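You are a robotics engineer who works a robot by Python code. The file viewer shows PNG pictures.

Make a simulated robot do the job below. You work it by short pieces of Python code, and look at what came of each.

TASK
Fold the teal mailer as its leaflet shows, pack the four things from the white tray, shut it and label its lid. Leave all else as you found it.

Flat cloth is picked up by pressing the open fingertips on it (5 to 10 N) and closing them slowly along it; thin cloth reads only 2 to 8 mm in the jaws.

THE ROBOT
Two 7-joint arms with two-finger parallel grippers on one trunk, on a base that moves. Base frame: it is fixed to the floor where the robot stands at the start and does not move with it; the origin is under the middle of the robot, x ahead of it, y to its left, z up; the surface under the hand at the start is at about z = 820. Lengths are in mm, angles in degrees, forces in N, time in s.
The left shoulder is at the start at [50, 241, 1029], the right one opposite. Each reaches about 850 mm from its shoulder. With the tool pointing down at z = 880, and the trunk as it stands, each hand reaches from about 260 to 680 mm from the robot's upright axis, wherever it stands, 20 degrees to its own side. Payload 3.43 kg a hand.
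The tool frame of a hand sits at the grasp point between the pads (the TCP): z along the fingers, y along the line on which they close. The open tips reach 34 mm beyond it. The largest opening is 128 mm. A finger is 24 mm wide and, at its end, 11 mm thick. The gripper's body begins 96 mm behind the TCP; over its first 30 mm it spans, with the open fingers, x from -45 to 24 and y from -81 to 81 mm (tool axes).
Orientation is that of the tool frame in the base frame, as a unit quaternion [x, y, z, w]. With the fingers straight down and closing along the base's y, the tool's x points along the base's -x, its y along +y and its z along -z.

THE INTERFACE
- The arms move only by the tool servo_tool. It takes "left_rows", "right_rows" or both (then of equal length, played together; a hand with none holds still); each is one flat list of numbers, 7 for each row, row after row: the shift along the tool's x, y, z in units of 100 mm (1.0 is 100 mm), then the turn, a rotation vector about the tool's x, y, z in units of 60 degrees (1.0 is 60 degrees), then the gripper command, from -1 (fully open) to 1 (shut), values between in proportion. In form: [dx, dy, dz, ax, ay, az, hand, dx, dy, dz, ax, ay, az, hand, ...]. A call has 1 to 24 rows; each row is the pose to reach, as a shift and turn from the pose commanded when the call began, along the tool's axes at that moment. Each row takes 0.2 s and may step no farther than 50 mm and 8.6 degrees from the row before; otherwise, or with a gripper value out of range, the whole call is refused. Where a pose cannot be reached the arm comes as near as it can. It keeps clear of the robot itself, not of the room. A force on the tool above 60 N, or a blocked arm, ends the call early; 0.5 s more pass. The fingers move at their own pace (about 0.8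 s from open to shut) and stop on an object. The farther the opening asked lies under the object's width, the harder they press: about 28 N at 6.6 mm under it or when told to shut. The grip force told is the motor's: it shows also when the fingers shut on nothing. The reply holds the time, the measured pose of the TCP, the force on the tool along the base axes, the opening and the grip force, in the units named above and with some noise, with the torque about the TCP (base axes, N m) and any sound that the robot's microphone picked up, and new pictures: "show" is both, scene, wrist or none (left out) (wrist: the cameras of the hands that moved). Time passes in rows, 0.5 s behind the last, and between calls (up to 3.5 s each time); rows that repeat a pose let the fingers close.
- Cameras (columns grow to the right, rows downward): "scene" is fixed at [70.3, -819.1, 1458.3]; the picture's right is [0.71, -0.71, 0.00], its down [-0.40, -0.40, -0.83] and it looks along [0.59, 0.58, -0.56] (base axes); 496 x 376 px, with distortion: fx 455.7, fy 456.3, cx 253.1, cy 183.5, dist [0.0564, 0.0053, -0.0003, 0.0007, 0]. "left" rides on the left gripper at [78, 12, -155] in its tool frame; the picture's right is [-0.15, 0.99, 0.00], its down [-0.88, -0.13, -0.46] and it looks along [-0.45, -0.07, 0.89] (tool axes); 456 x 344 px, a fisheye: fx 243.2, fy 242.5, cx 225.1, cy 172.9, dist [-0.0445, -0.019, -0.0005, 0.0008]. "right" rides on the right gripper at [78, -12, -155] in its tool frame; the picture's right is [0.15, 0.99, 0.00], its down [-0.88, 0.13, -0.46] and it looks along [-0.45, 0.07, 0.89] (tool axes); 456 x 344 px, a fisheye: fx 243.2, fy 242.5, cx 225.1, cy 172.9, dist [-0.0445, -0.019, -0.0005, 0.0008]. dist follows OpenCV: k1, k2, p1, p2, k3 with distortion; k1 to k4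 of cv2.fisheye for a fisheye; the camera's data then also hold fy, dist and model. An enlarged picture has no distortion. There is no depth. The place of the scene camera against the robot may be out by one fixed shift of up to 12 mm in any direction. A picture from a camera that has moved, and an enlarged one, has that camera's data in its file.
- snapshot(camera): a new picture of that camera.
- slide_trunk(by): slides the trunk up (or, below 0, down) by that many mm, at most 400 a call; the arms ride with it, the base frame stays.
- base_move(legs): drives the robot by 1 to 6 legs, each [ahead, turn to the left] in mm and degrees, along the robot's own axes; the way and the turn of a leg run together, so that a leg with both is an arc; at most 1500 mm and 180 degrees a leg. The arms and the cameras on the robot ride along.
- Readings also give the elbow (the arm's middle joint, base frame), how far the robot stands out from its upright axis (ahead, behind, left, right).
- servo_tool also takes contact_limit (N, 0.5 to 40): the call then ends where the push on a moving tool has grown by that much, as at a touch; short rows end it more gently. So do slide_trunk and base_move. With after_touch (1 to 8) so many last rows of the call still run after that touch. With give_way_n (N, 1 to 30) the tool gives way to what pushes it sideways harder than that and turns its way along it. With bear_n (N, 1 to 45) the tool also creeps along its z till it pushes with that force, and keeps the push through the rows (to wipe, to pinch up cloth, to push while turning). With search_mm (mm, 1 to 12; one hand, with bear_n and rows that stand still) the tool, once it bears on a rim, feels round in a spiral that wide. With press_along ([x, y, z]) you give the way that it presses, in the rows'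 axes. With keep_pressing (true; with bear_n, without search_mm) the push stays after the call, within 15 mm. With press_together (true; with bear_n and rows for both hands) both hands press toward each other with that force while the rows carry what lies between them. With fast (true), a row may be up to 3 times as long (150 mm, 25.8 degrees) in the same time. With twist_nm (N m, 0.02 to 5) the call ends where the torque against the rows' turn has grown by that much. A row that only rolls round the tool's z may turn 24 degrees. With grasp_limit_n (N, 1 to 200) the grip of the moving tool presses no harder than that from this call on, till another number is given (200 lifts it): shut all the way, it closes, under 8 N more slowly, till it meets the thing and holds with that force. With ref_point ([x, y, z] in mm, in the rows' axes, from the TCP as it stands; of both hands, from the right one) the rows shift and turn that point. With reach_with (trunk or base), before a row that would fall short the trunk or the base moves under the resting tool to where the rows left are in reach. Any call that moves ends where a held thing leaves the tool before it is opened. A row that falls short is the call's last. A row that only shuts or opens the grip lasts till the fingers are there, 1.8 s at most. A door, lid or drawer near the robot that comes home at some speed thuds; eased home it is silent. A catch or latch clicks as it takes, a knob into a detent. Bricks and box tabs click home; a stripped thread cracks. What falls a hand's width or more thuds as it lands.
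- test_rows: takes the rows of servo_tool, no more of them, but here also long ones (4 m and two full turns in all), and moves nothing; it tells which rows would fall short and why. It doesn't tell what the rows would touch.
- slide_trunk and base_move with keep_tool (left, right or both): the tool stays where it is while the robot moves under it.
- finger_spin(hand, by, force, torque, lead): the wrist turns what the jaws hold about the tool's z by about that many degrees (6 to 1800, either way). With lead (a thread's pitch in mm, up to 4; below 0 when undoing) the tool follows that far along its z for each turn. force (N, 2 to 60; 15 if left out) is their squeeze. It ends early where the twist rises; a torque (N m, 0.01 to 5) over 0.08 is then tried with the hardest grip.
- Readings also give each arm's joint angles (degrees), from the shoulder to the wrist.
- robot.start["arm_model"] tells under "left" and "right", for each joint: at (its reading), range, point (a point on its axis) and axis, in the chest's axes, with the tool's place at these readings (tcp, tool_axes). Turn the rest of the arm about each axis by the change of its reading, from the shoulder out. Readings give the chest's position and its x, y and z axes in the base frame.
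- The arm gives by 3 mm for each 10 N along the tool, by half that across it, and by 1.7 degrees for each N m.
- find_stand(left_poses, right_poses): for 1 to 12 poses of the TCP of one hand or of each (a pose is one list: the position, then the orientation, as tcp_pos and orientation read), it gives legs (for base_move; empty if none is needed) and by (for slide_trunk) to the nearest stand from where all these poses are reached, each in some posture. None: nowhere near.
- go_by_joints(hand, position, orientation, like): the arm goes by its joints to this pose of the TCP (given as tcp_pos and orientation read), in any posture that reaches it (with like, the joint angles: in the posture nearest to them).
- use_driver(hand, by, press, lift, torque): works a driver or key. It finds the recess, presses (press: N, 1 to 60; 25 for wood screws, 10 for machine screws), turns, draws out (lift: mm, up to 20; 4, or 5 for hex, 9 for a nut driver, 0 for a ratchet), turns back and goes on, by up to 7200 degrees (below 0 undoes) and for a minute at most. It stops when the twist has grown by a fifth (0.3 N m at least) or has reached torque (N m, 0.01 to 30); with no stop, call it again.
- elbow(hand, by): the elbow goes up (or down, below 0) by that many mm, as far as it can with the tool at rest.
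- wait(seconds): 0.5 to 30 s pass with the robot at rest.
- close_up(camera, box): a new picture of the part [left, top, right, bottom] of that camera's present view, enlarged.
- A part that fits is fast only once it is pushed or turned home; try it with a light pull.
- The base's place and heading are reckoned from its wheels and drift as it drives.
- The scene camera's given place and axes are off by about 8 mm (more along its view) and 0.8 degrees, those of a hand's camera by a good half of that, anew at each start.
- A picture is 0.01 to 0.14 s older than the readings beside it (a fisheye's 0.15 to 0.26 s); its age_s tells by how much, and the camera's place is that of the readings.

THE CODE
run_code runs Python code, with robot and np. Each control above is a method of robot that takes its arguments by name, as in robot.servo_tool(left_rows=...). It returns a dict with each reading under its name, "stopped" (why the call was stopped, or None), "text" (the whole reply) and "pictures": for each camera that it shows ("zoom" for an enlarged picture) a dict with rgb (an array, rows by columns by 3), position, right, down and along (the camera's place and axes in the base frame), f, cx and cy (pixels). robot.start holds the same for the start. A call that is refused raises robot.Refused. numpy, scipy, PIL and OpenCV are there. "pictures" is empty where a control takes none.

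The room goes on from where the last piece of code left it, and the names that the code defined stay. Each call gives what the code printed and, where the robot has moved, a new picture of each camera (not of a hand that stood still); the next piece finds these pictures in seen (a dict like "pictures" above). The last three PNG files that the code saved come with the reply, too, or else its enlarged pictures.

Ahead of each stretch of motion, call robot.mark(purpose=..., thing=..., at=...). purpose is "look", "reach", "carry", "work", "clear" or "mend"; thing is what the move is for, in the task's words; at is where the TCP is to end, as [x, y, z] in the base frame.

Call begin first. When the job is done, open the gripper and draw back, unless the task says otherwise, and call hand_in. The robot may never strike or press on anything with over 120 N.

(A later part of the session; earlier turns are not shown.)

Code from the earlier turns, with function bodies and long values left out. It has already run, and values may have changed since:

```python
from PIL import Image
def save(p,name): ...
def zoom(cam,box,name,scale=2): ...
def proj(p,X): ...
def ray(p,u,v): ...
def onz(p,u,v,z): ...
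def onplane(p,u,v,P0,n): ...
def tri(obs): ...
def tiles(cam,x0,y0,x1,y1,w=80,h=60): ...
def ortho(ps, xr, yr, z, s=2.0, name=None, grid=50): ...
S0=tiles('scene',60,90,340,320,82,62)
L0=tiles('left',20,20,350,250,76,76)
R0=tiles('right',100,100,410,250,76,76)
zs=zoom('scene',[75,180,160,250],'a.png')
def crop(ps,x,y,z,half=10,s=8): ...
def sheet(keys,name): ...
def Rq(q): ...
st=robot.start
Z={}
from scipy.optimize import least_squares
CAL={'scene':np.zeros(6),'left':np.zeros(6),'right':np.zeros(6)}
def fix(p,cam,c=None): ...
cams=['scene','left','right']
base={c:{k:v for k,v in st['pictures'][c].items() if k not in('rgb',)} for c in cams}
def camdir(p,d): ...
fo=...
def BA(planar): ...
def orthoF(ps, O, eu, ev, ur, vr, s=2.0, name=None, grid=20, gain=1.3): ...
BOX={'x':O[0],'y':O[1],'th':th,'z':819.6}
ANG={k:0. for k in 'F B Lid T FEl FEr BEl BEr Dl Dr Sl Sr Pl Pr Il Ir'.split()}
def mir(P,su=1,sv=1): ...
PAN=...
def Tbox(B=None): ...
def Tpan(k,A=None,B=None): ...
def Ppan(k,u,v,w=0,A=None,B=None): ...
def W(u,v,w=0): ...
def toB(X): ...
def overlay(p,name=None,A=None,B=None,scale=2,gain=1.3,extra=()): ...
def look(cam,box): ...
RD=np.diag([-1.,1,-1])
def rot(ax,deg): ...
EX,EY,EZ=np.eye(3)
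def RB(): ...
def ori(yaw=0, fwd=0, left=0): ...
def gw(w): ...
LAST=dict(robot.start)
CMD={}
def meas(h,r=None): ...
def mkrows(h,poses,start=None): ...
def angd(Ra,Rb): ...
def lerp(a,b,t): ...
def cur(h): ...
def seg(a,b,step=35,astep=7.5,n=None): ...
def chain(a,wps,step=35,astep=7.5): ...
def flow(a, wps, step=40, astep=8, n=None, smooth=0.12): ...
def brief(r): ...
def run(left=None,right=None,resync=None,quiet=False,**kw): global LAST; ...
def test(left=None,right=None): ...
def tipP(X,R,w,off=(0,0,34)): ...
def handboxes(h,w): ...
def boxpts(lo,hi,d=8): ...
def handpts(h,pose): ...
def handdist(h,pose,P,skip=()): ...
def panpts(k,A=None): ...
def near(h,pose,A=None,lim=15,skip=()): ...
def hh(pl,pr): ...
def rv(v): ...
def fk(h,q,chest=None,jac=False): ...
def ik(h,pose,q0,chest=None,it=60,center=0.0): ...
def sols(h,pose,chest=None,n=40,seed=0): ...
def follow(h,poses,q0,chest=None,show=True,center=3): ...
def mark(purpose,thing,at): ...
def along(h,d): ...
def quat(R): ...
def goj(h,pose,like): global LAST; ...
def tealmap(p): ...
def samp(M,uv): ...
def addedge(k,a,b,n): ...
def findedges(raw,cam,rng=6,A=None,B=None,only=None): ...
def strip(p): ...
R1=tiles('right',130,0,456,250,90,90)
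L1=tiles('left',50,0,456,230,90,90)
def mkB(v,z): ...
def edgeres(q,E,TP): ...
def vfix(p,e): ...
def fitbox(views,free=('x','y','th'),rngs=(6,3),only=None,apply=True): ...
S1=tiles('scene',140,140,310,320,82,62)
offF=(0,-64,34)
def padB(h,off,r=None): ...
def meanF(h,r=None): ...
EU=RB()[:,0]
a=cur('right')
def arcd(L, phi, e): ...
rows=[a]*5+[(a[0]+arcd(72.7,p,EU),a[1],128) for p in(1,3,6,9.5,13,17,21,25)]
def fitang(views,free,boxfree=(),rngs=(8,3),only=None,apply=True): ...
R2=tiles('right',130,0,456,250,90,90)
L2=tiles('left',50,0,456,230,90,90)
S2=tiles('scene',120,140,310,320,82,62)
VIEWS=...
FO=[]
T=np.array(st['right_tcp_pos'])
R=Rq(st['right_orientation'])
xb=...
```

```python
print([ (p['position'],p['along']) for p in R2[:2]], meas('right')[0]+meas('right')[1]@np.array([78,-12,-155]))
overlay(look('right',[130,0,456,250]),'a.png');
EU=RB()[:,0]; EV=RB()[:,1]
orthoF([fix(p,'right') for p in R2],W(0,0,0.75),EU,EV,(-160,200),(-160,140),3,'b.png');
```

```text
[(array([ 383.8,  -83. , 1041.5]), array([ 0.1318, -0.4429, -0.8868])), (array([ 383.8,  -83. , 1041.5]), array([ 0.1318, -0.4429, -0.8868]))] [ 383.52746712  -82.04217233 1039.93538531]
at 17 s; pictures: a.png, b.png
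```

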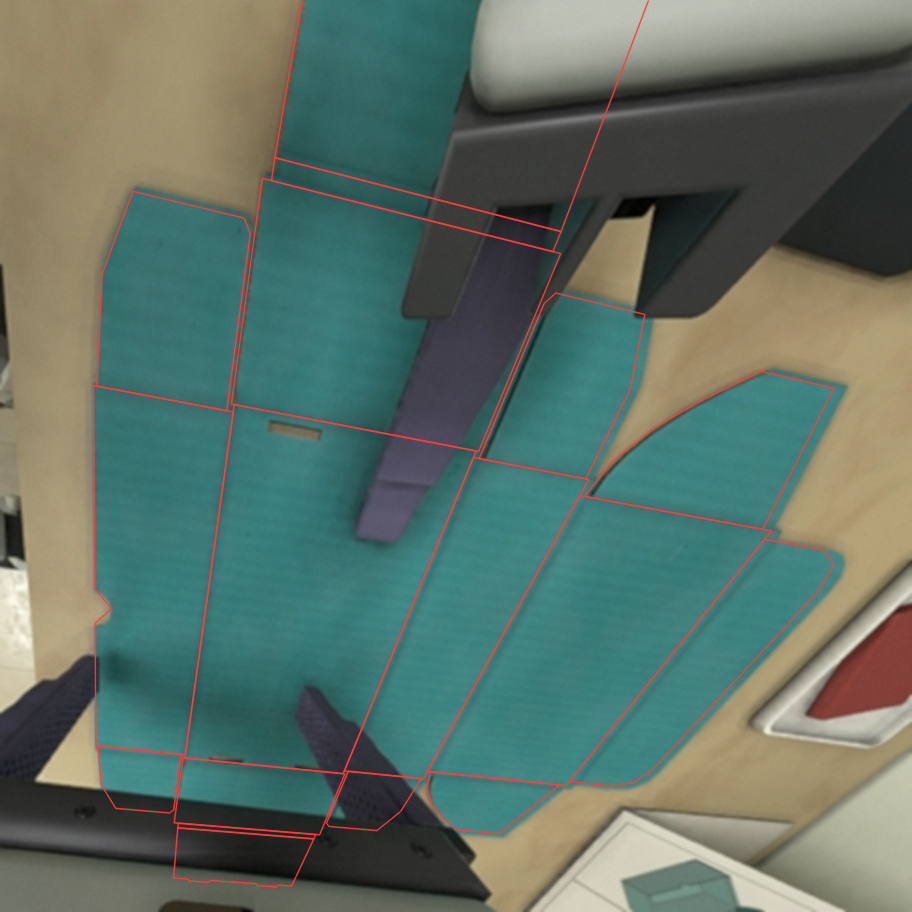

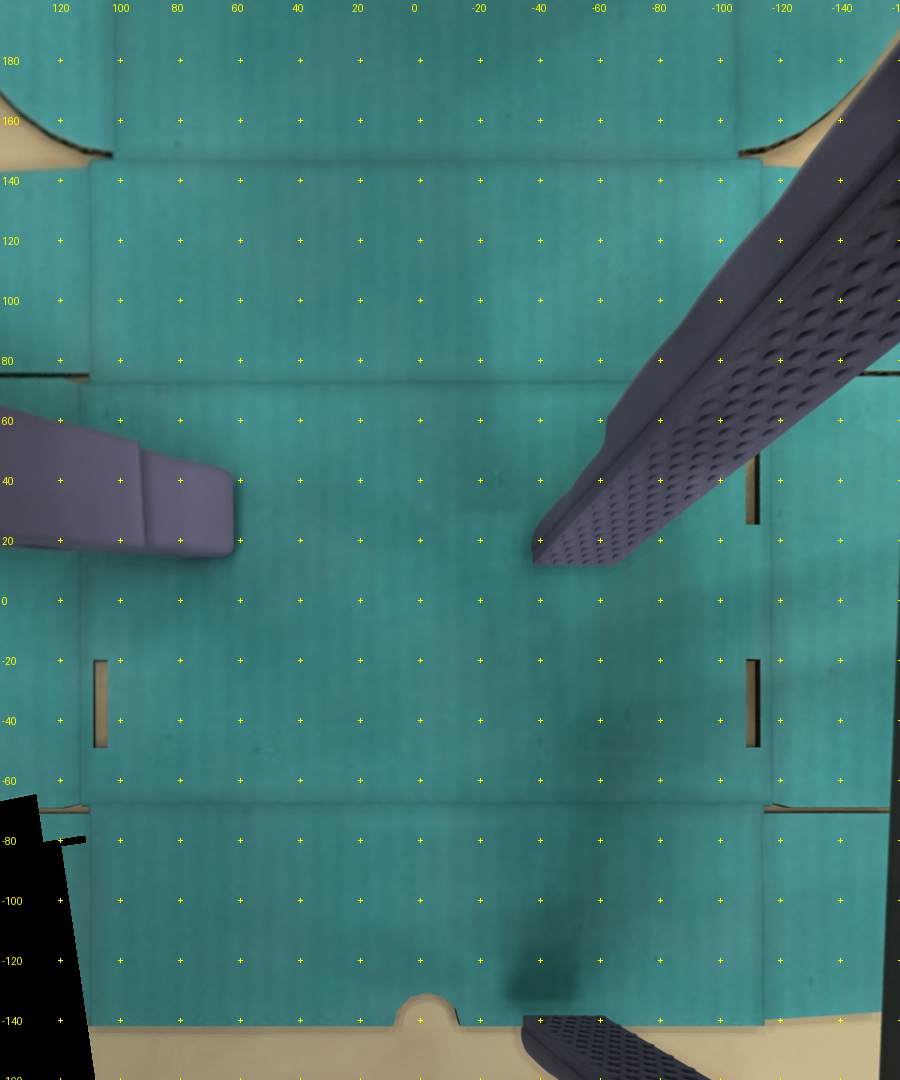

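```python
def rest(t=0.5,sync=()):
    global LAST
    r=robot.wait(seconds=t); LAST=r
    for h in sync: CMD[h]=meas(h)
    return r
r=rest(0.5,['right']); brief(r); print(padB('right',offF))
R3=tiles('right',130,0,456,250,90,90)
fitang([('right',R3)],['F'],('x','y','th','z'),apply=False)
overlay(look('right',[110,20,290,230]),'a.png');
```

```text
l tcp [476.1 -26.5 855.8] tipB [22.5 71.8  8.5] F [-1.4, 2.9, 18.5] M [-0.09, 0.02, 0.0] w 0.0 21.3 J [92, 32, -91, 111, -104, 54, -98]
r tcp [ 406.8 -158.7  885.4] tipB [-65.4 -35.5  30.5] F [0.4, -0.2, 0.0] M [0.0, -0.04, -0.01] w 128.1 0.0 J [111, 42, -97, 113, -75, 90, -24]
chest position: [-1.9, 0.4, 1027.6] | stopped: None
[-129.34273375  -34.96902411   28.05594865]
{'F': 20, 'FEr': 3, 'base': 10, 'BEl': 9, 'Dr': 14, 'Dl': 17, 'T': 36, 'Il': 2} {'F': -0.4} {'x': 469.52, 'y': -119.36, 'th': 4.51, 'z': 821.33} rms 0.17
at 18 s; pictures: scene, a.png
```

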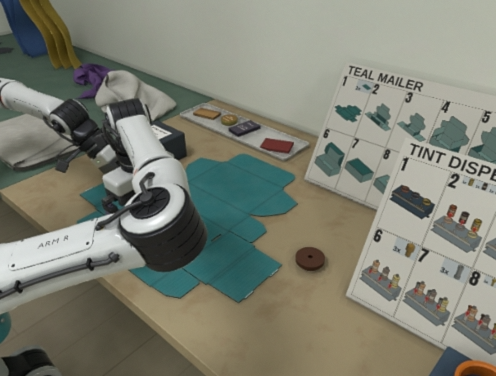

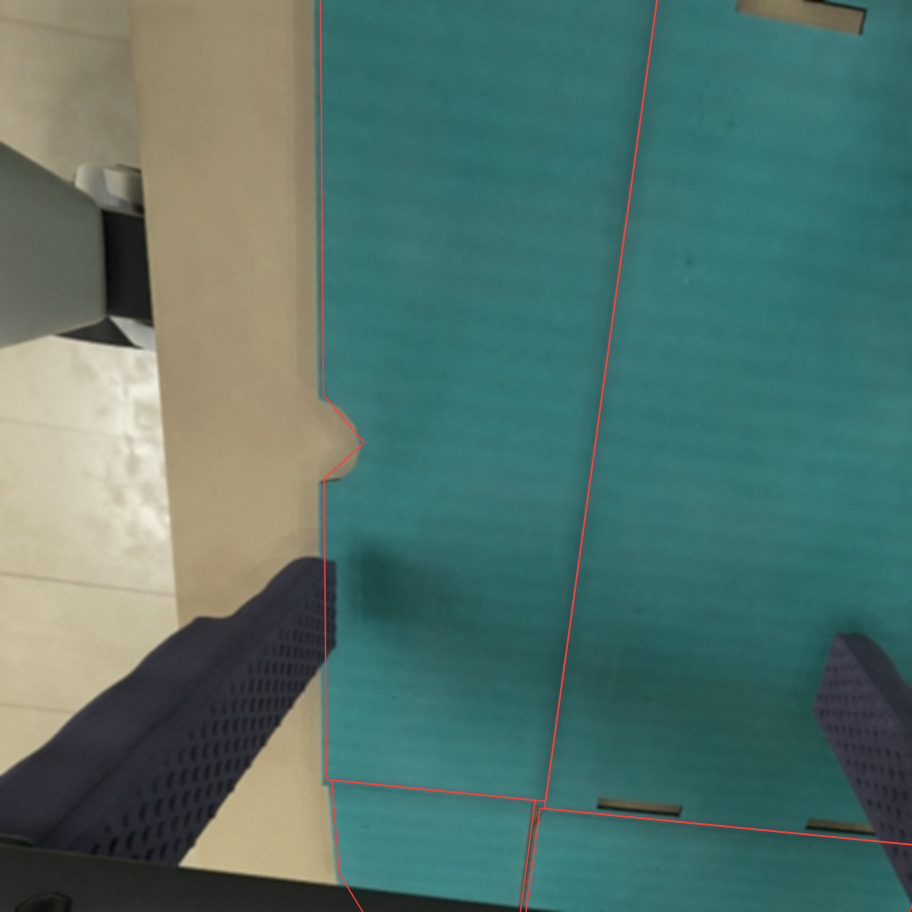

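```python
BOX.update(x=469.9,y=-118.8,th=4.5,z=821.1); EU=RB()[:,0]; EV=RB()[:,1]
CMD['left']=meas('left')
mark('mend','teal mailer base (hold it down)',CMD['left'][0])
r=run(left=[cur('left')]*3,bear_n=30,press_along=along('left',-EZ),keep_pressing=True,quiet=True)
Rr=ori(-90,1.3,0)
pa=tipP(W(-144.5,-32,7),Rr,128,offF); pb=tipP(W(-143.6,-32,0.3),Rr,128,offF); pc=tipP(W(-143.2,-32,-1.9),Rr,128,offF)
mark('mend','teal mailer front wall',pc[0])
r=run(right=seg(cur('right'),pa,n=2)+[pb,pc,pc,pc])
print(padB('right',offF),meanF('right'),meanF('left'))
zoom('right',[120,110,190,180],'a.png');
```

```text
right err [-1.5  0.6  0.5] 0.18
l tcp [476.  -26.3 855.6] tipB [23.2 72.5  8.3] F [-4.5, 5.8, 30.3] M [-0.12, 0.08, -0.02] w 0.0 21.1 J [92, 32, -91, 111, -104, 53, -98]
r tcp [ 391.2 -156.4  855.1] tipB [-80.7 -31.3   0. ] F [-0.5, -1.1, 0.3] M [0.05, 0.01, -0.01] w 128.1 0.1 J [108, 43, -99, 117, -78, 87, -22]
right joints allow a turn about the tool's z of: [210.0, -150.0]|chest position: [-1.9, 0.1, 1028.4] | stopped: None
[-144.72227378  -31.28977676   -1.25951625] [0.0733836  0.29515225 0.65      ] [-4.08035703  6.01869475 29.48      ]
at 20 s; pictures: scene, right, a.png
```

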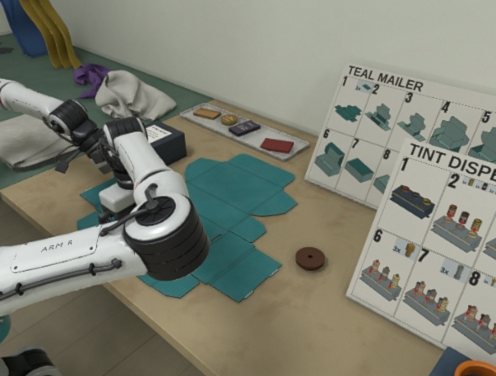

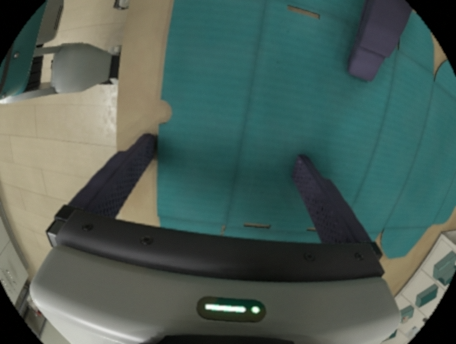

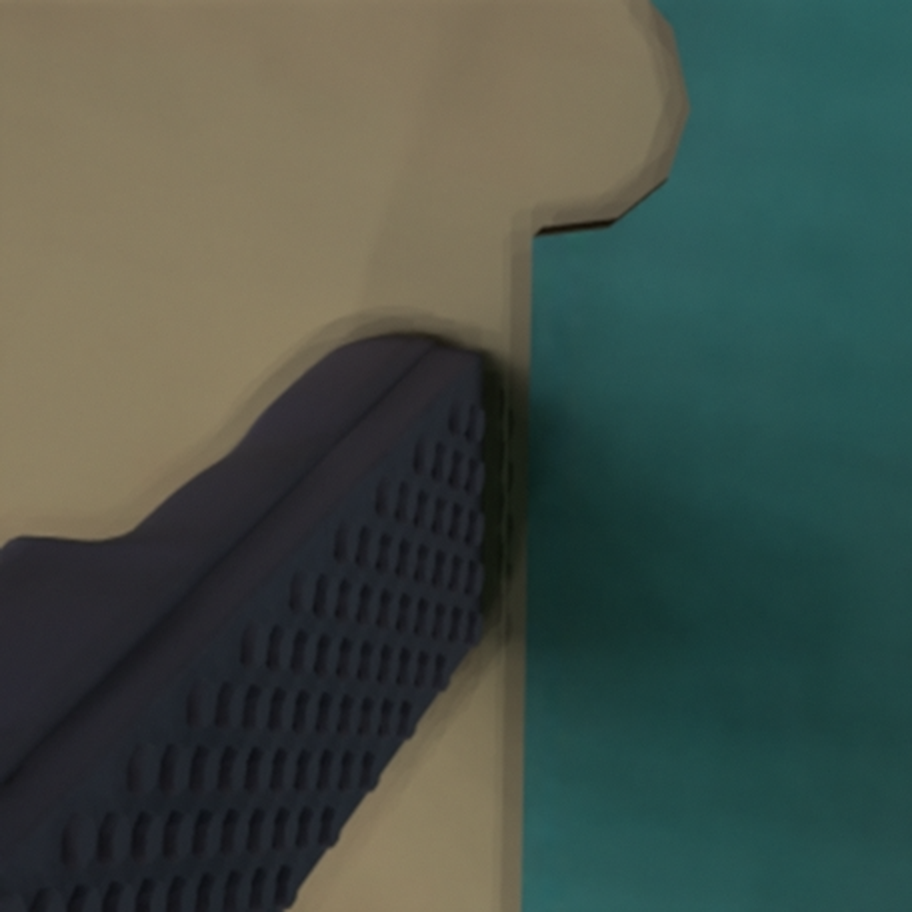

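```python
a=cur('right'); b=(a[0]+EU*5.5-EZ*0.8,a[1],128)
mark('work','teal mailer front wall',b[0])
r=run(right=seg(a,b,n=3)+[b]*3)
print(padB('right',offF),meanF('right'),meanF('left'))
zoom('right',[120,110,190,180],'a.png');
```

```text
right err [-2.8  0.9  2.1] 0.18
l tcp [475.9 -26.3 855.6] tipB [23.1 72.5  8.3] F [-3.3, 5.7, 28.2] M [-0.1, 0.08, 0.01] w 0.0 21.2 J [92, 32, -91, 111, -104, 53, -98]
r tcp [ 395.4 -155.6  855.9] tipB [-76.5 -30.9   0.8] F [-4.3, -1.3, 2.8] M [-0.01, -0.02, -0.04] w 128.1 0.0 J [108, 42, -99, 116, -78, 87, -22]
right joints allow a turn about the tool's z of: [210.0, -150.0]|chest position: [-2.3, -0.0, 1028.4] | stopped: None
[-140.47245371  -30.82177109   -0.45951625] [-4.61254021 -0.87078862  2.86      ] [-3.25360717  5.56242217 28.26      ]
at 21 s; pictures: scene, right, a.png
```

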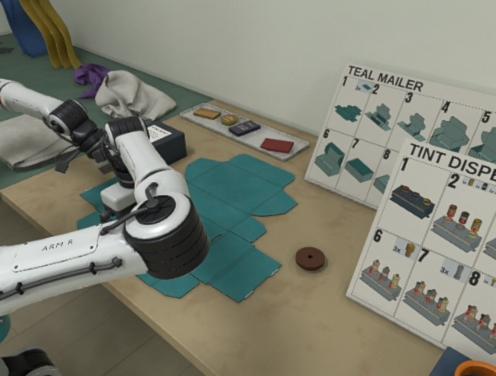

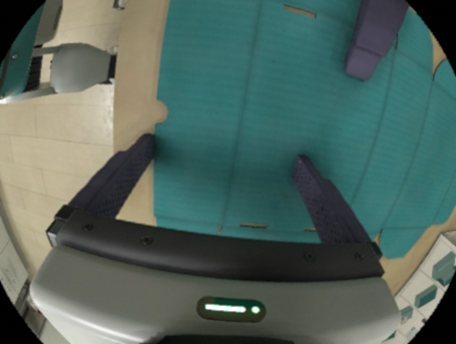

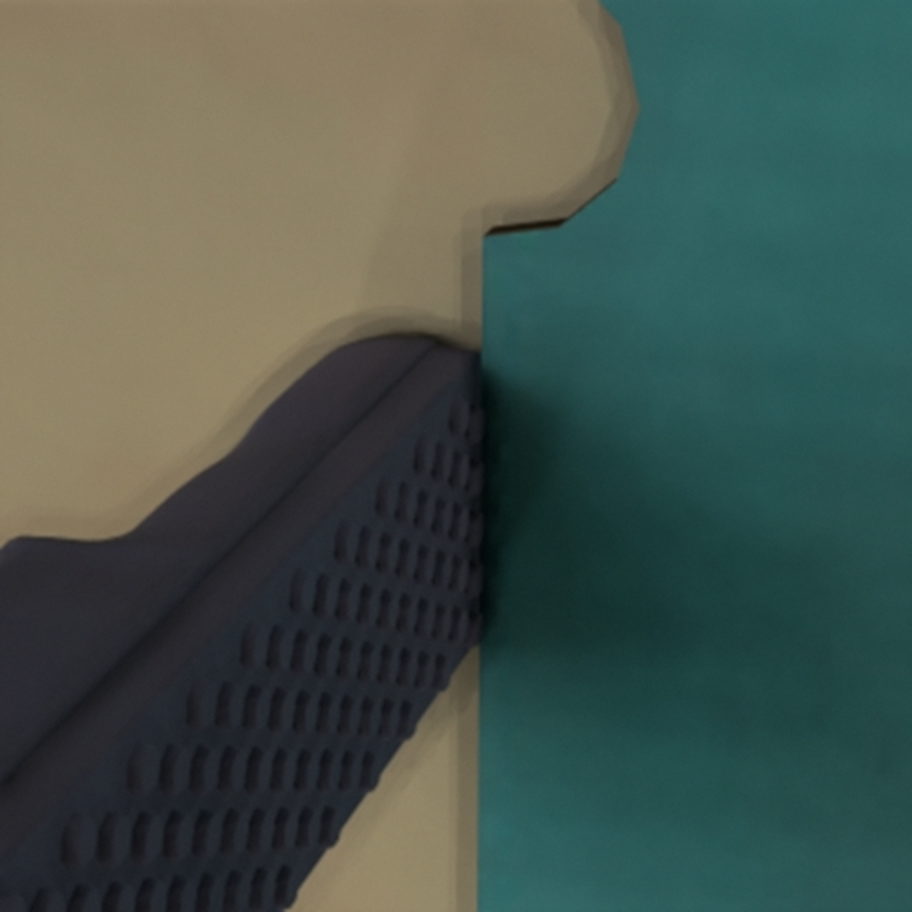

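```python
def turn(pose,P,ax,deg):
    R=rot(ax,deg); return (np.asarray(P)+R@(pose[0]-P),R@pose[1],pose[2])
def sh(pose,d,w=None): return (pose[0]+np.asarray(d,float),pose[1],pose[2] if w is None else w)
a=cur('right'); b=sh(turn(a,a[0]+a[1]@np.array(offF),EV,-1.0),EU*1.0-EZ*0.6)
r=run(right=seg(a,b,n=2)+[b]*3)
print(padB('right',offF),padB('right',(0,64,34)),meanF('right'),meanF('left'))
```

```text
right err [-3.1  1.1  1.6] 1.14
l tcp [475.9 -26.3 855.6] tipB [23.1 72.5  8.3] F [-3.3, 5.2, 29.6] M [-0.1, 0.07, -0.03] w 0.0 21.7 J [92, 32, -91, 111, -104, 53, -98]
r tcp [ 395.4 -155.4  855.9] tipB [-76.4 -30.8   0.8] F [-5.7, -1.3, 2.5] M [-0.02, 0.36, 0.05] w 128.1 0.6 J [108, 42, -99, 116, -78, 87, -22]
right joints allow a turn about the tool's z of: [210.0, -150.0]|chest position: [-2.3, 0.1, 1028.4] | stopped: None
[-140.41249252  -30.95119794   -0.53754522] [-12.44107835 -30.67613162   2.15345681] [-4.93289243 -0.73523621  3.03      ] [-3.34983697  5.35934626 28.85      ]
at 22 s; pictures: scene
```

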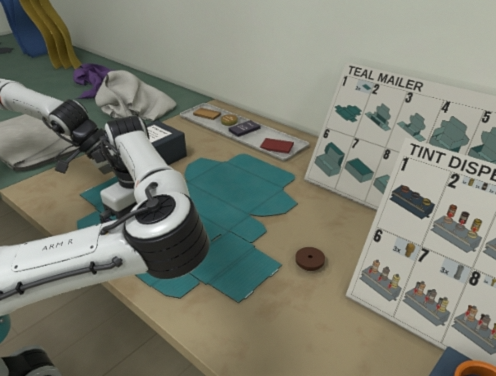

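```python
A0=cur('right')
def liftpose(phi,pre): return sh(A0,arcd(72.7,phi,EU)+EZ*1.2+EU*pre)
b=liftpose(6,0.8)
mark('work','teal mailer front wall',b[0])
r=run(right=[liftpose(0,0.8),liftpose(3,0.8),b,b,b,b])
print(padB('right',offF),padB('right',(0,64,34)),meanF('right'),meanF('left'))
zoom('right',[120,110,190,180],'a.png');
```

```text
right err [-4.   0.5  1.1] 0.83
l tcp [476.  -26.3 855.6] tipB [23.2 72.5  8.3] F [-4.3, 5.7, 29.2] M [-0.13, 0.06, -0.05] w 0.0 21.4 J [92, 32, -91, 111, -104, 53, -98]
r tcp [ 395.7 -155.9  864.2] tipB [-75.9 -31.4   9.1] F [-5.8, -1.8, -1.1] M [-0.08, 0.15, 0.1] w 128.1 0.3 J [108, 42, -98, 115, -77, 88, -23]
right joints allow a turn about the tool's z of: [210.0, -150.0]|chest position: [-2.1, -0.1, 1028.4] | stopped: None
[-139.85370344  -31.76398563    7.23613288] [-11.91055069 -31.11864019  10.99554695] [-6.34948146 -2.03810823 -1.34      ] [-3.51839088  5.89421968 28.24      ]
at 24 s; pictures: scene, right, a.png
```

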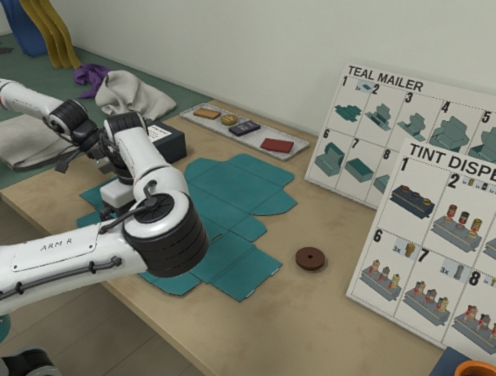

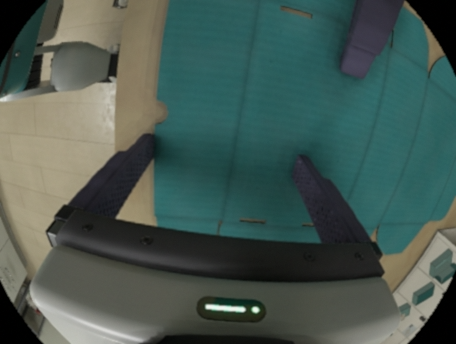

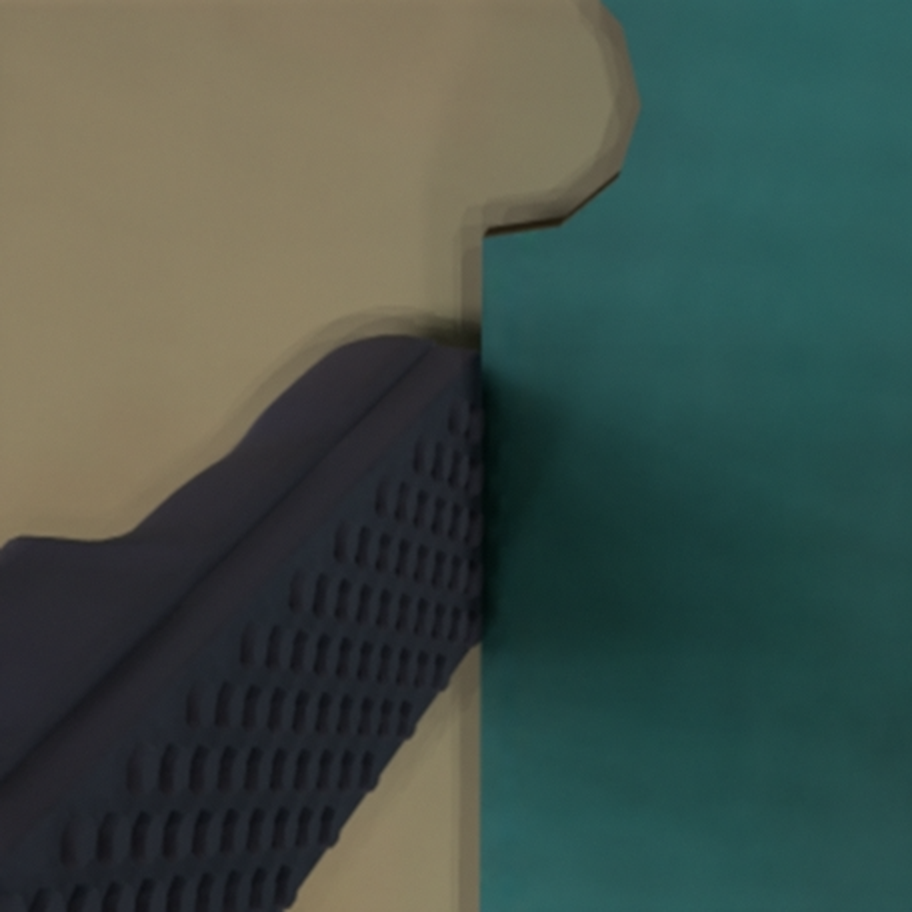

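```python
def RT(phi,e=None):
    F=RB()@meanF('right'); e=EU if e is None else e; c,s=np.cos(np.radians(phi)),np.sin(np.radians(phi))
    return round(float(F@(-e*c+EZ*s)),2), round(float(F@(-e*s-EZ*c)),2)
def liftpose(phi,pre): # preload along the wall, toward its crease
    c,s=np.cos(np.radians(phi)),np.sin(np.radians(phi)); P0=2.3
    return sh(A0,arcd(72.7,phi,EU)+EZ*1.2-EU*(P0-0.8)+(EU*c-EZ*s)*(P0+pre))
b=liftpose(20,1.3)
mark('work','teal mailer front wall',b[0])
r=run(right=[liftpose(7,1.0),liftpose(10,1.3),liftpose(14,1.3),liftpose(18,1.3),b,b,b])
print(padB('right',offF),meanF('right'),meanF('left'),RT(20))
zoom('right',[120,110,190,180],'a.png');
```

```text
right err [0.1 1.3 0.7] 0.17
l tcp [476.  -26.3 855.6] tipB [23.2 72.5  8.3] F [-4.0, 5.7, 27.9] M [-0.09, 0.06, -0.05] w 0.0 21.8 J [92, 32, -91, 111, -104, 53, -98]
r tcp [ 404.9 -154.7  879.9] tipB [-66.2 -30.6  24.8] F [-0.4, 0.1, 0.1] M [-0.04, -0.02, 0.04] w 128.1 0.1 J [110, 42, -97, 114, -76, 89, -24]
right joints allow a turn about the tool's z of: [200.0, -150.0]|chest position: [-1.8, 0.1, 1028.4] | stopped: None
[-130.16354158  -30.55044037   22.19639   ] [-0.27507645  0.58338062  0.13      ] [-4.07800326  6.04860227 29.17      ] (0.3, -0.03)
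at 25 s; pictures: scene, right, a.png
```

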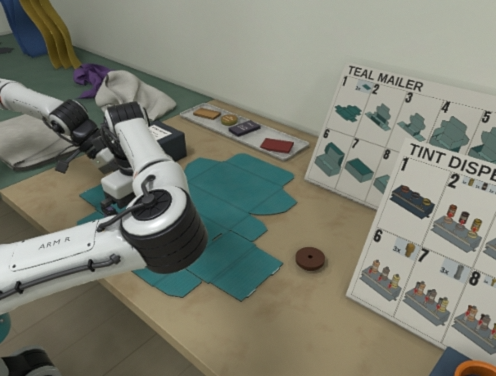

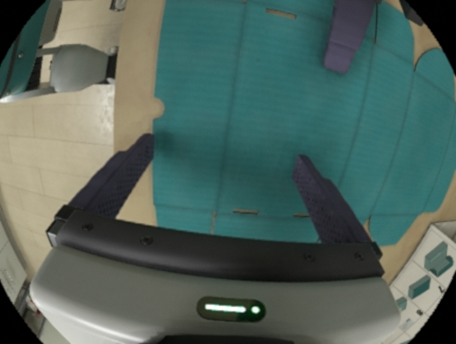

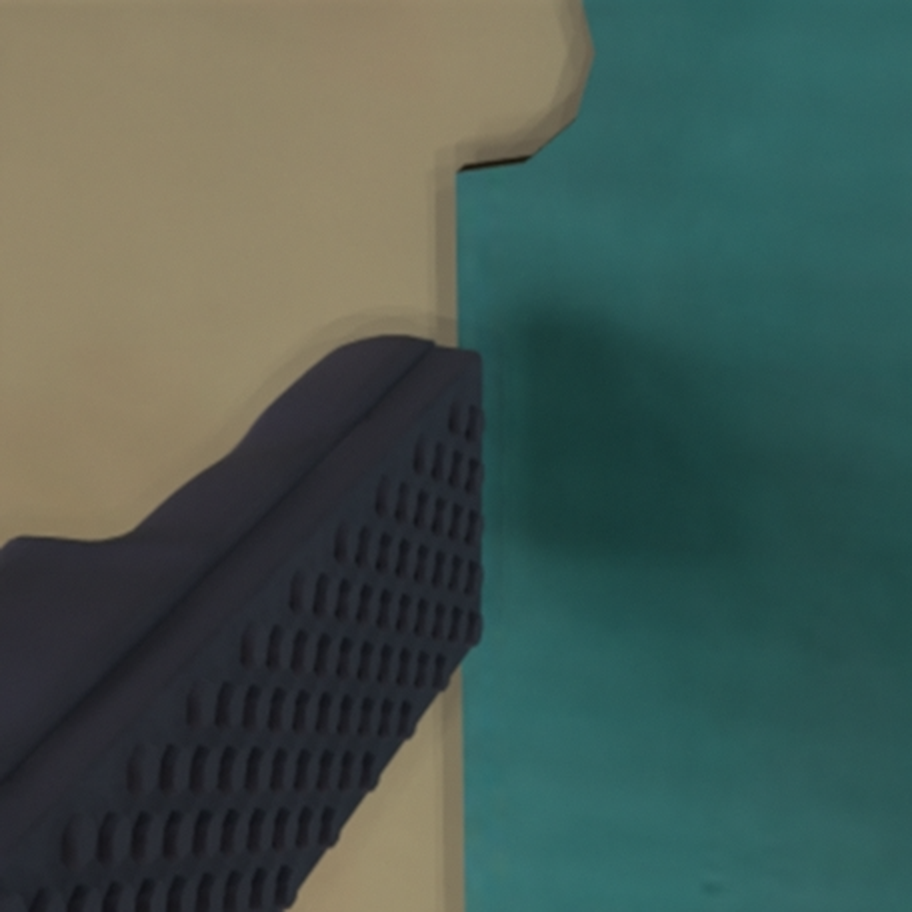

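```python
R4=tiles('right',130,0,456,250,90,90); L4=tiles('left',50,0,456,230,90,90); S4=tiles('scene',120,140,310,320,82,62)
fitang([('right',R4)],['F'],('x','y','th','z'),apply=False)
fitang([('left',L4)],['F'],('x','y','th','z'),apply=False)
fitang([('scene',S4)],['F'],('x','y','th'),apply=False)
overlay(look('scene',[140,250,220,310]),'a.png');
zoom('left',[60,0,200,110],'b.png');
```

```text
{'F': 19, 'FEr': 2, 'base': 9, 'BEl': 8, 'Dr': 15, 'Dl': 16, 'T': 34, 'Il': 2} {'F': -0.3} {'x': 471.12, 'y': -118.2, 'th': 5.3, 'z': 820.75} rms 0.2
{'F': 11, 'FEr': 17, 'Ir': 22, 'BEr': 13, 'Dr': 8, 'base': 9, 'FEl': 10, 'Il': 23, 'BEl': 1} {'F': 0.2} {'x': 471.66, 'y': -118.31, 'th': 5.39, 'z': 820.24} rms 0.15
{'Dl': 12, 'F': 6, 'FEr': 12, 'T': 24, 'base': 4, 'Ir': 17, 'Dr': 12, 'BEr': 10} {'F': 0.1} {'x': 471.79, 'y': -118.36, 'th': 5.36} rms 0.18
at 25 s; pictures: a.png, b.png
```

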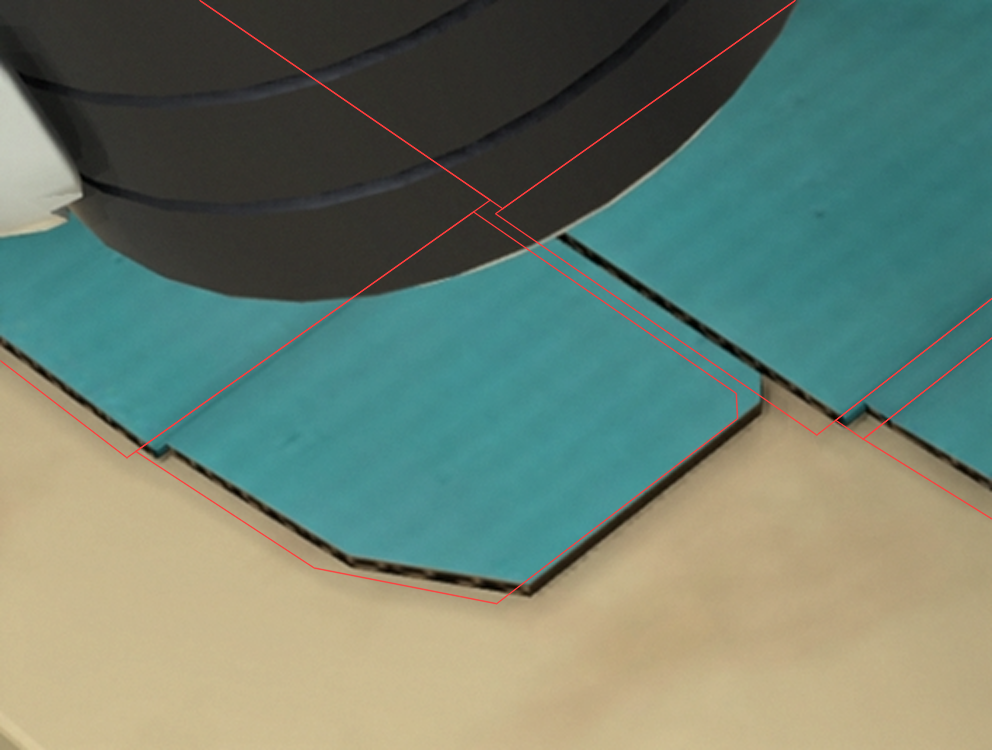

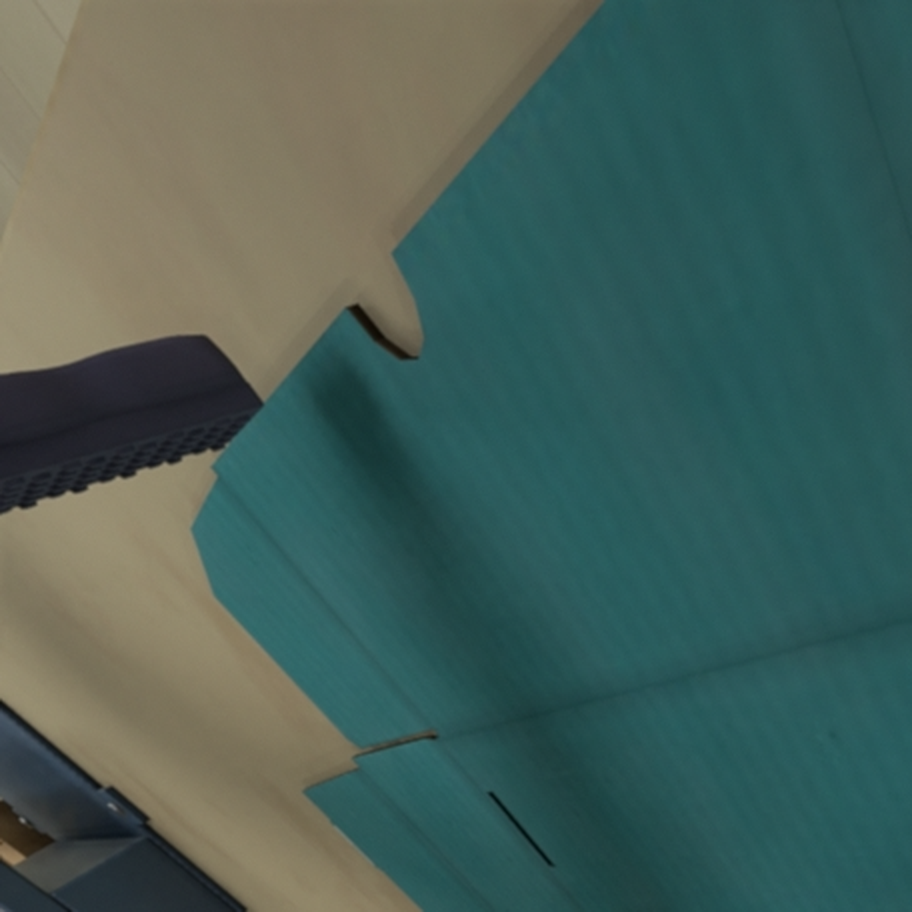

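```python
BOX.update(x=471.5,y=-118.3,th=5.36,z=820.7); ANG['F']=0; EU=RB()[:,0]; EV=RB()[:,1]
R0f=[fix(p,'right') for p in R0]; L0f=[fix(p,'left') for p in L0]
im=ortho(R0f,(255,330),(-380,140),819.6,2.4,None,grid=20)
im2=ortho([fix(p,'right') for p in R4],(255,330),(-380,140),819.6,2.4,None,grid=20)
im3=ortho([fix(p,'scene') for p in S0],(255,330),(-380,140),819.6,2.4,None,grid=20)
Image.fromarray(np.vstack([im,im2,im3])).save('a.png')
for I in (im,im2):
  for y in (60,0,-60,-120,-180,-300):
    col=I[:,int((140-y)*2.4)-3:int((140-y)*2.4)+3].astype(float).mean(1); g=col[:,0]-col[:,2]
    d=np.convolve(g,[1,1,1,0,-1,-1,-1],'same'); d[:40]=0; d[-5:]=0; i=np.argmin(d); print(y,round(330-i/2.4,1),end=' | ')
  print()
zoom('right',[30,0,200,170],'b.png')
Image.fromarray(robot.start['pictures']['right']['rgb']).resize((912,688)).save('c.png')
```

```text
60 273.8 | 0 277.9 | -60 281.7 | -120 260.0 | -180 282.9 | -300 286.2 | 
60 330.0 | 0 330.0 | -60 272.9 | -120 286.2 | -180 305.8 | -300 308.8 |
at 25 s; pictures: a.png, b.png, c.png
```

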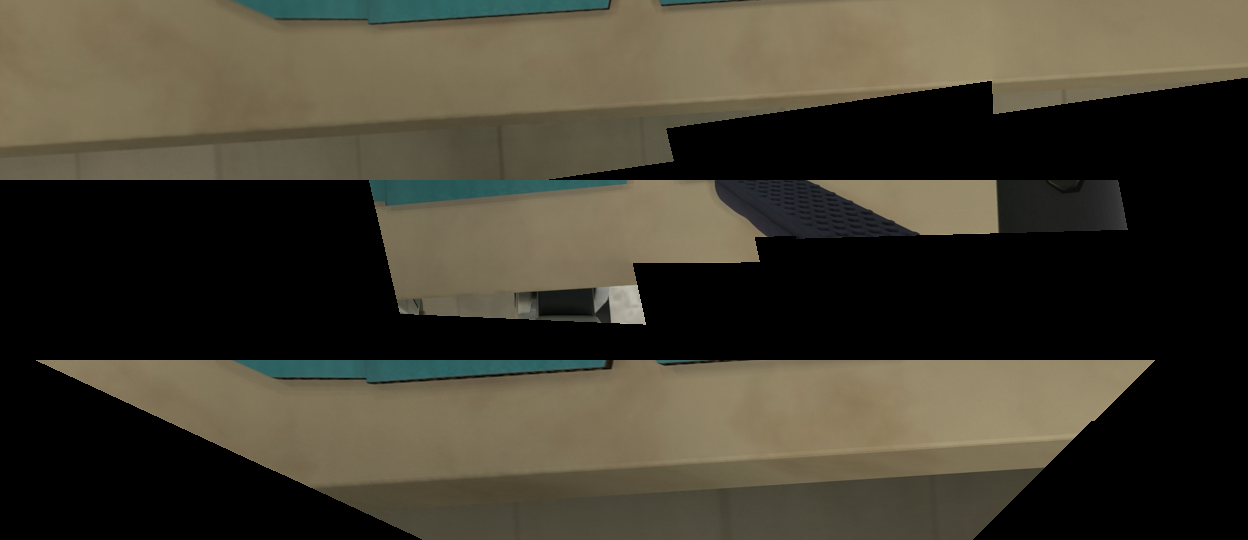

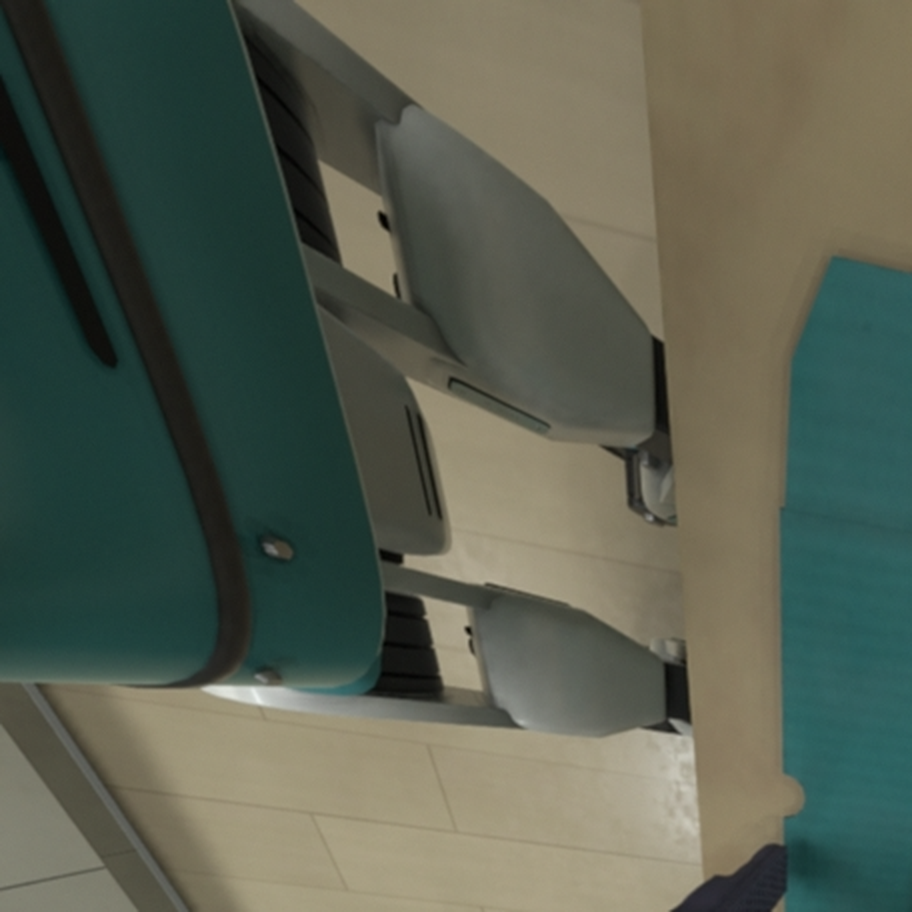

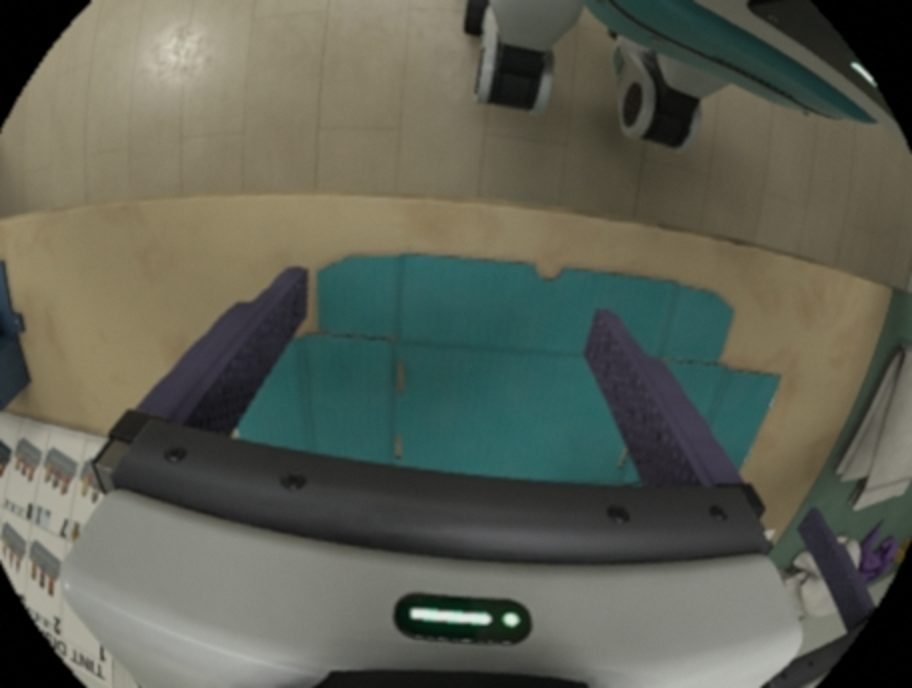

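```python
zb=look('right',[30,0,200,170])
for u,v in((40,690),(210,910)): print('wall foot',onz(zb,u/2,v/2,0).round())
def xedge(y): return 286-0.0655*(y+120)
# reach study in the present relative geometry
def lidpt(psi,r=153,v=-140): return W(69+r*np.cos(np.radians(psi)),v,r*np.sin(np.radians(psi)))
def dirR(az,beta,camtop=True):
    # tool pointing toward azimuth az (0 = +u, 90 = +v), beta from the vertical; closing axis level
    R=rot(EZ,az)@rot(EY,-beta)@(rot(EZ,180) if camtop else np.eye(3))@RD
    return RB()@R
for az in(30,45,60):
  for beta in(55,62):
    R=dirR(az,beta); p=tipP(W(225,-135,22),R,0)
    s=sols('right',p,n=16); print(az,beta,p[0].round(),[(q.round().astype(int).tolist(),e.round().tolist()) for q,e in s if q[0]>0 and q[4]<0 and q[5]>0 or q[0]>0 and abs(q[5])<40][:3])
```

```text
wall foot [-1359.  -450.     0.]
wall foot [-1276.  -949.     0.]
30 55 [ 685. -248.  862.] [([46, 20, -3, 80, -130, 78, -30], [272.0, -349.0, 840.0]), ([79, 53, -79, 80, -85, 37, -15], [250.0, -476.0, 995.0]), ([115, 44, -138, 80, -21, 15, -50], [265.0, -448.0, 1114.0])]
30 62 [ 684. -249.  859.] [([41, 16, 5, 83, -130, 75, -36], [258.0, -330.0, 816.0]), ([78, 56, -83, 83, -79, 26, -20], [237.0, -486.0, 991.0]), ([109, 50, -131, 83, -10, 10, -68], [254.0, -468.0, 1085.0])]
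45 55 [ 690. -253.  862.] [([54, 23, -5, 62, -116, 82, -49], [294.0, -361.0, 879.0]), ([57, 8, 21, 62, -143, 95, -60], [316.0, -289.0, 876.0]), ([74, 46, -66, 63, -68, 54, -48], [271.0, -452.0, 973.0])]
45 62 [ 689. -255.  859.] [([50, 21, 2, 64, -115, 81, -54], [284.0, -352.0, 858.0]), ([55, 4, 30, 64, -143, 95, -65], [312.0, -274.0, 865.0]), ([68, 48, -62, 64, -61, 49, -55], [259.0, -459.0, 955.0])]
60 55 [ 697. -257.  862.] [([71, 22, -11, 31, -108, 88, -74], [329.0, -356.0, 953.0]), ([73, 11, 30, 31, -150, 97, -81], [344.0, -312.0, 956.0]), ([77, 31, -53, 31, -69, 77, -74], [319.0, -389.0, 980.0])]
60 62 [ 696. -259.  859.] [([68, 22, -4, 31, -107, 88, -78], [324.0, -357.0, 939.0]), ([71, 12, 37, 31, -149, 97, -85], [340.0, -315.0, 946.0]), ([76, 34, -60, 31, -54, 74, -80], [312.0, -398.0, 973.0])]
at 25 s; pictures: 329_zoom.png
```

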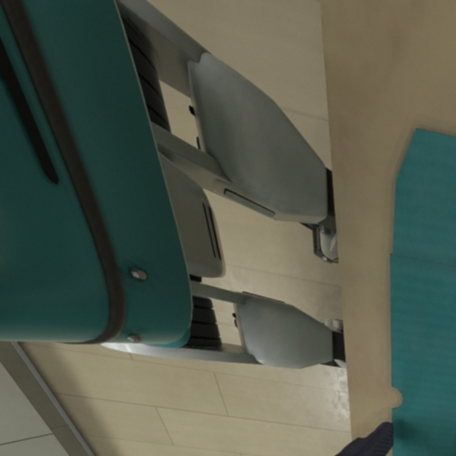

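```python
CMD['left']=meas('left')
mark('carry','teal mailer blank (slide its front over the table edge)',CMD['left'][0]-EX*160)
r=run(left=[cur('left')]*3,bear_n=12,press_along=along('left',-EZ),keep_pressing=True,quiet=True); print(meanF('left'))
def drive(legs,**kw):
    global LAST
    old=dict(LAST); r=robot.base_move(legs=legs,**kw); LAST=r
    for h in('left','right'): CMD[h]=meas(h)
    brief(r); print(r['robot x, y, heading']); return r
r=drive([[-160,0]])
r=rest(0.5,['left','right']); print(meanF('left'),r.get('left_still pressing with'))
CHEST=np.array(r['chest position']); 
BOX['x']-=160
R5=tiles('right',130,0,456,250,90,90); L5=tiles('left',50,0,456,230,90,90); S5=tiles('scene',30,170,290,376,82,62)
fitbox([('right',R5)],rngs=(12,6,3),apply=False); fitbox([('left',L5)],rngs=(12,6,3),apply=False); fitbox([('scene',S5)],rngs=(12,6,3),apply=False)
overlay(look('right',[130,0,456,250]),'a.png');
```

```text
[-1.23616523  3.95275796 19.6       ]
l tcp [318.5 -26.9 855.3] tipB [-134.3   86.2    8.1] F [-2.1, 3.2, 11.6] M [-0.04, 0.05, -0.03] w 0.0 21.2 J [92, 32, -91, 111, -104, 54, -98]
r tcp [ 248.2 -154.6  878.7] tipB [-224.4  -15.2   24. ] F [-0.7, -0.4, 0.3] M [-0.03, 0.01, -0.01] w 128.1 0.0 J [110, 42, -97, 114, -76, 89, -24]
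chest position: [-159.2, -0.7, 1028.4] | stopped: None
[-155.2, 0.3, 0.0]
[-0.78672433  1.89176236  6.93      ] None
[114] {'x': 351.61, 'y': -124.05, 'th': 15.46, 'z': 820.7} rms 0.27
[89] {'x': 352.48, 'y': -125.34, 'th': 15.53, 'z': 820.7} rms 0.54
[4] {'x': 320.74, 'y': -113.54, 'th': 3.61, 'z': 820.7} rms 0.07
at 28 s; pictures: scene, right, left, a.png
```

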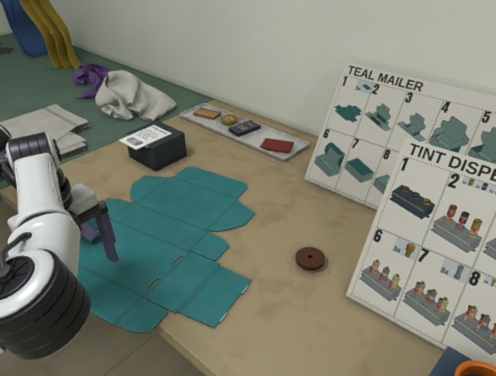

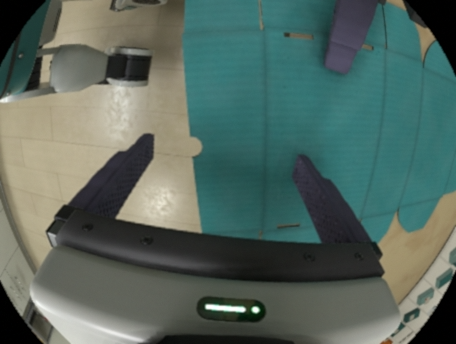

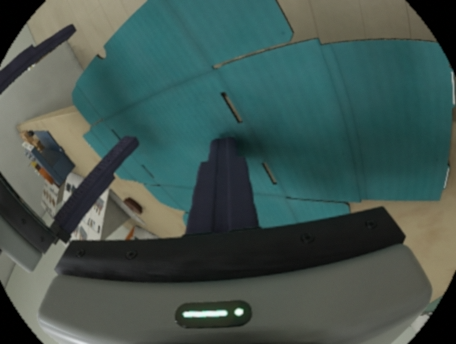

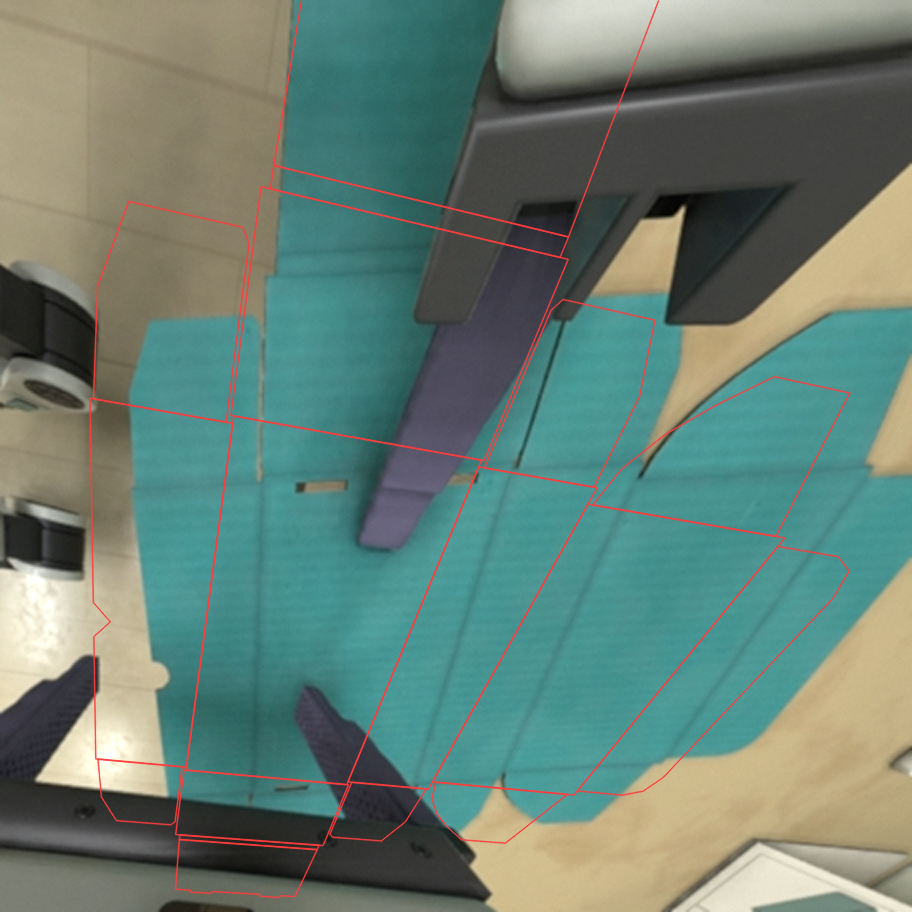

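```python
BOX.update(x=351.9,y=-124.4,th=15.5,z=820.7); EU=RB()[:,0]; EV=RB()[:,1]
print(padB('left',(0,0,34)),padB('right',offF))
Rl=ori(0,20,33); hold=tipP(W(30,52,9),Rl,0)
def cs(a): return np.cos(np.radians(a)),np.sin(np.radians(a))
def fwpose(phi,v=-40,w=128,gap=0):
    c,s=cs(phi); beta=np.interp(phi,[0,35,60,90,130],[30,30,30,4,0]); R=ori(-90,beta,0)
    e=np.array([-c,0,s]); n=np.array([-s,0,-c])  # along the wall, its outer normal
    if 90-beta>phi:
        X=W(*(np.array([-69,v,0])+72.7*e+1.2*n)); return tipP(X-R[:,1]*gap,R,w,(0,-w/2,34-22))
    X=W(*(np.array([-69,v,0])+50.7*e+1.2*n)); return tipP(X-R[:,1]*gap,R,w,(0,-w/2,34))
for phi in(0,30,60,90,110,125):
    A=dict(ANG,F=phi); p=fwpose(phi); print(phi,p[0].round(),hh(hold,p),near('left',hold,A,12),near('right',p,A,8))
pre=fwpose(0,gap=7); up=sh(pre,-pre[1][:,2]*38)
print(cur('right')[0],up[0])
test(right=[up,pre]+[fwpose(p) for p in(30,60,90,120)]); test(left=[hold]);
```

```text
[7.16005049e-02 8.18918793e+01 1.12116717e+01] [-169.55948003   10.57224073   21.26516787]
0 [ 274. -188.  862.] (77.9, 'body') {'base': (0.3, 'fing')} {'F': (0.6, 'fing')}
30 [ 282. -185.  898.] (82.9, 'body') {'base': (0.3, 'fing')} {'F': (1.0, 'fing')}
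60 [ 308. -178.  925.] (78.1, 'body2') {'base': (0.3, 'fing')} {'F': (1.2, 'fing')}
90 [ 354. -165.  910.] (42.5, 'body') {'base': (0.3, 'fing')} {'F': (1.3, 'fing')}
110 [ 372. -160.  905.] (33.7, 'body') {'base': (0.3, 'fing')} {'F': (1.9, 'fing')}
125 [ 385. -157.  897.] (26.4, 'body') {'base': (0.3, 'fing')} {'F': (2.1, 'fing')}
[ 248.2 -154.7  878.3] [ 249.52046028 -194.30204774  891.30127019]
every row is in reach
every row is in reach
at 28 s; pictures: scene
```

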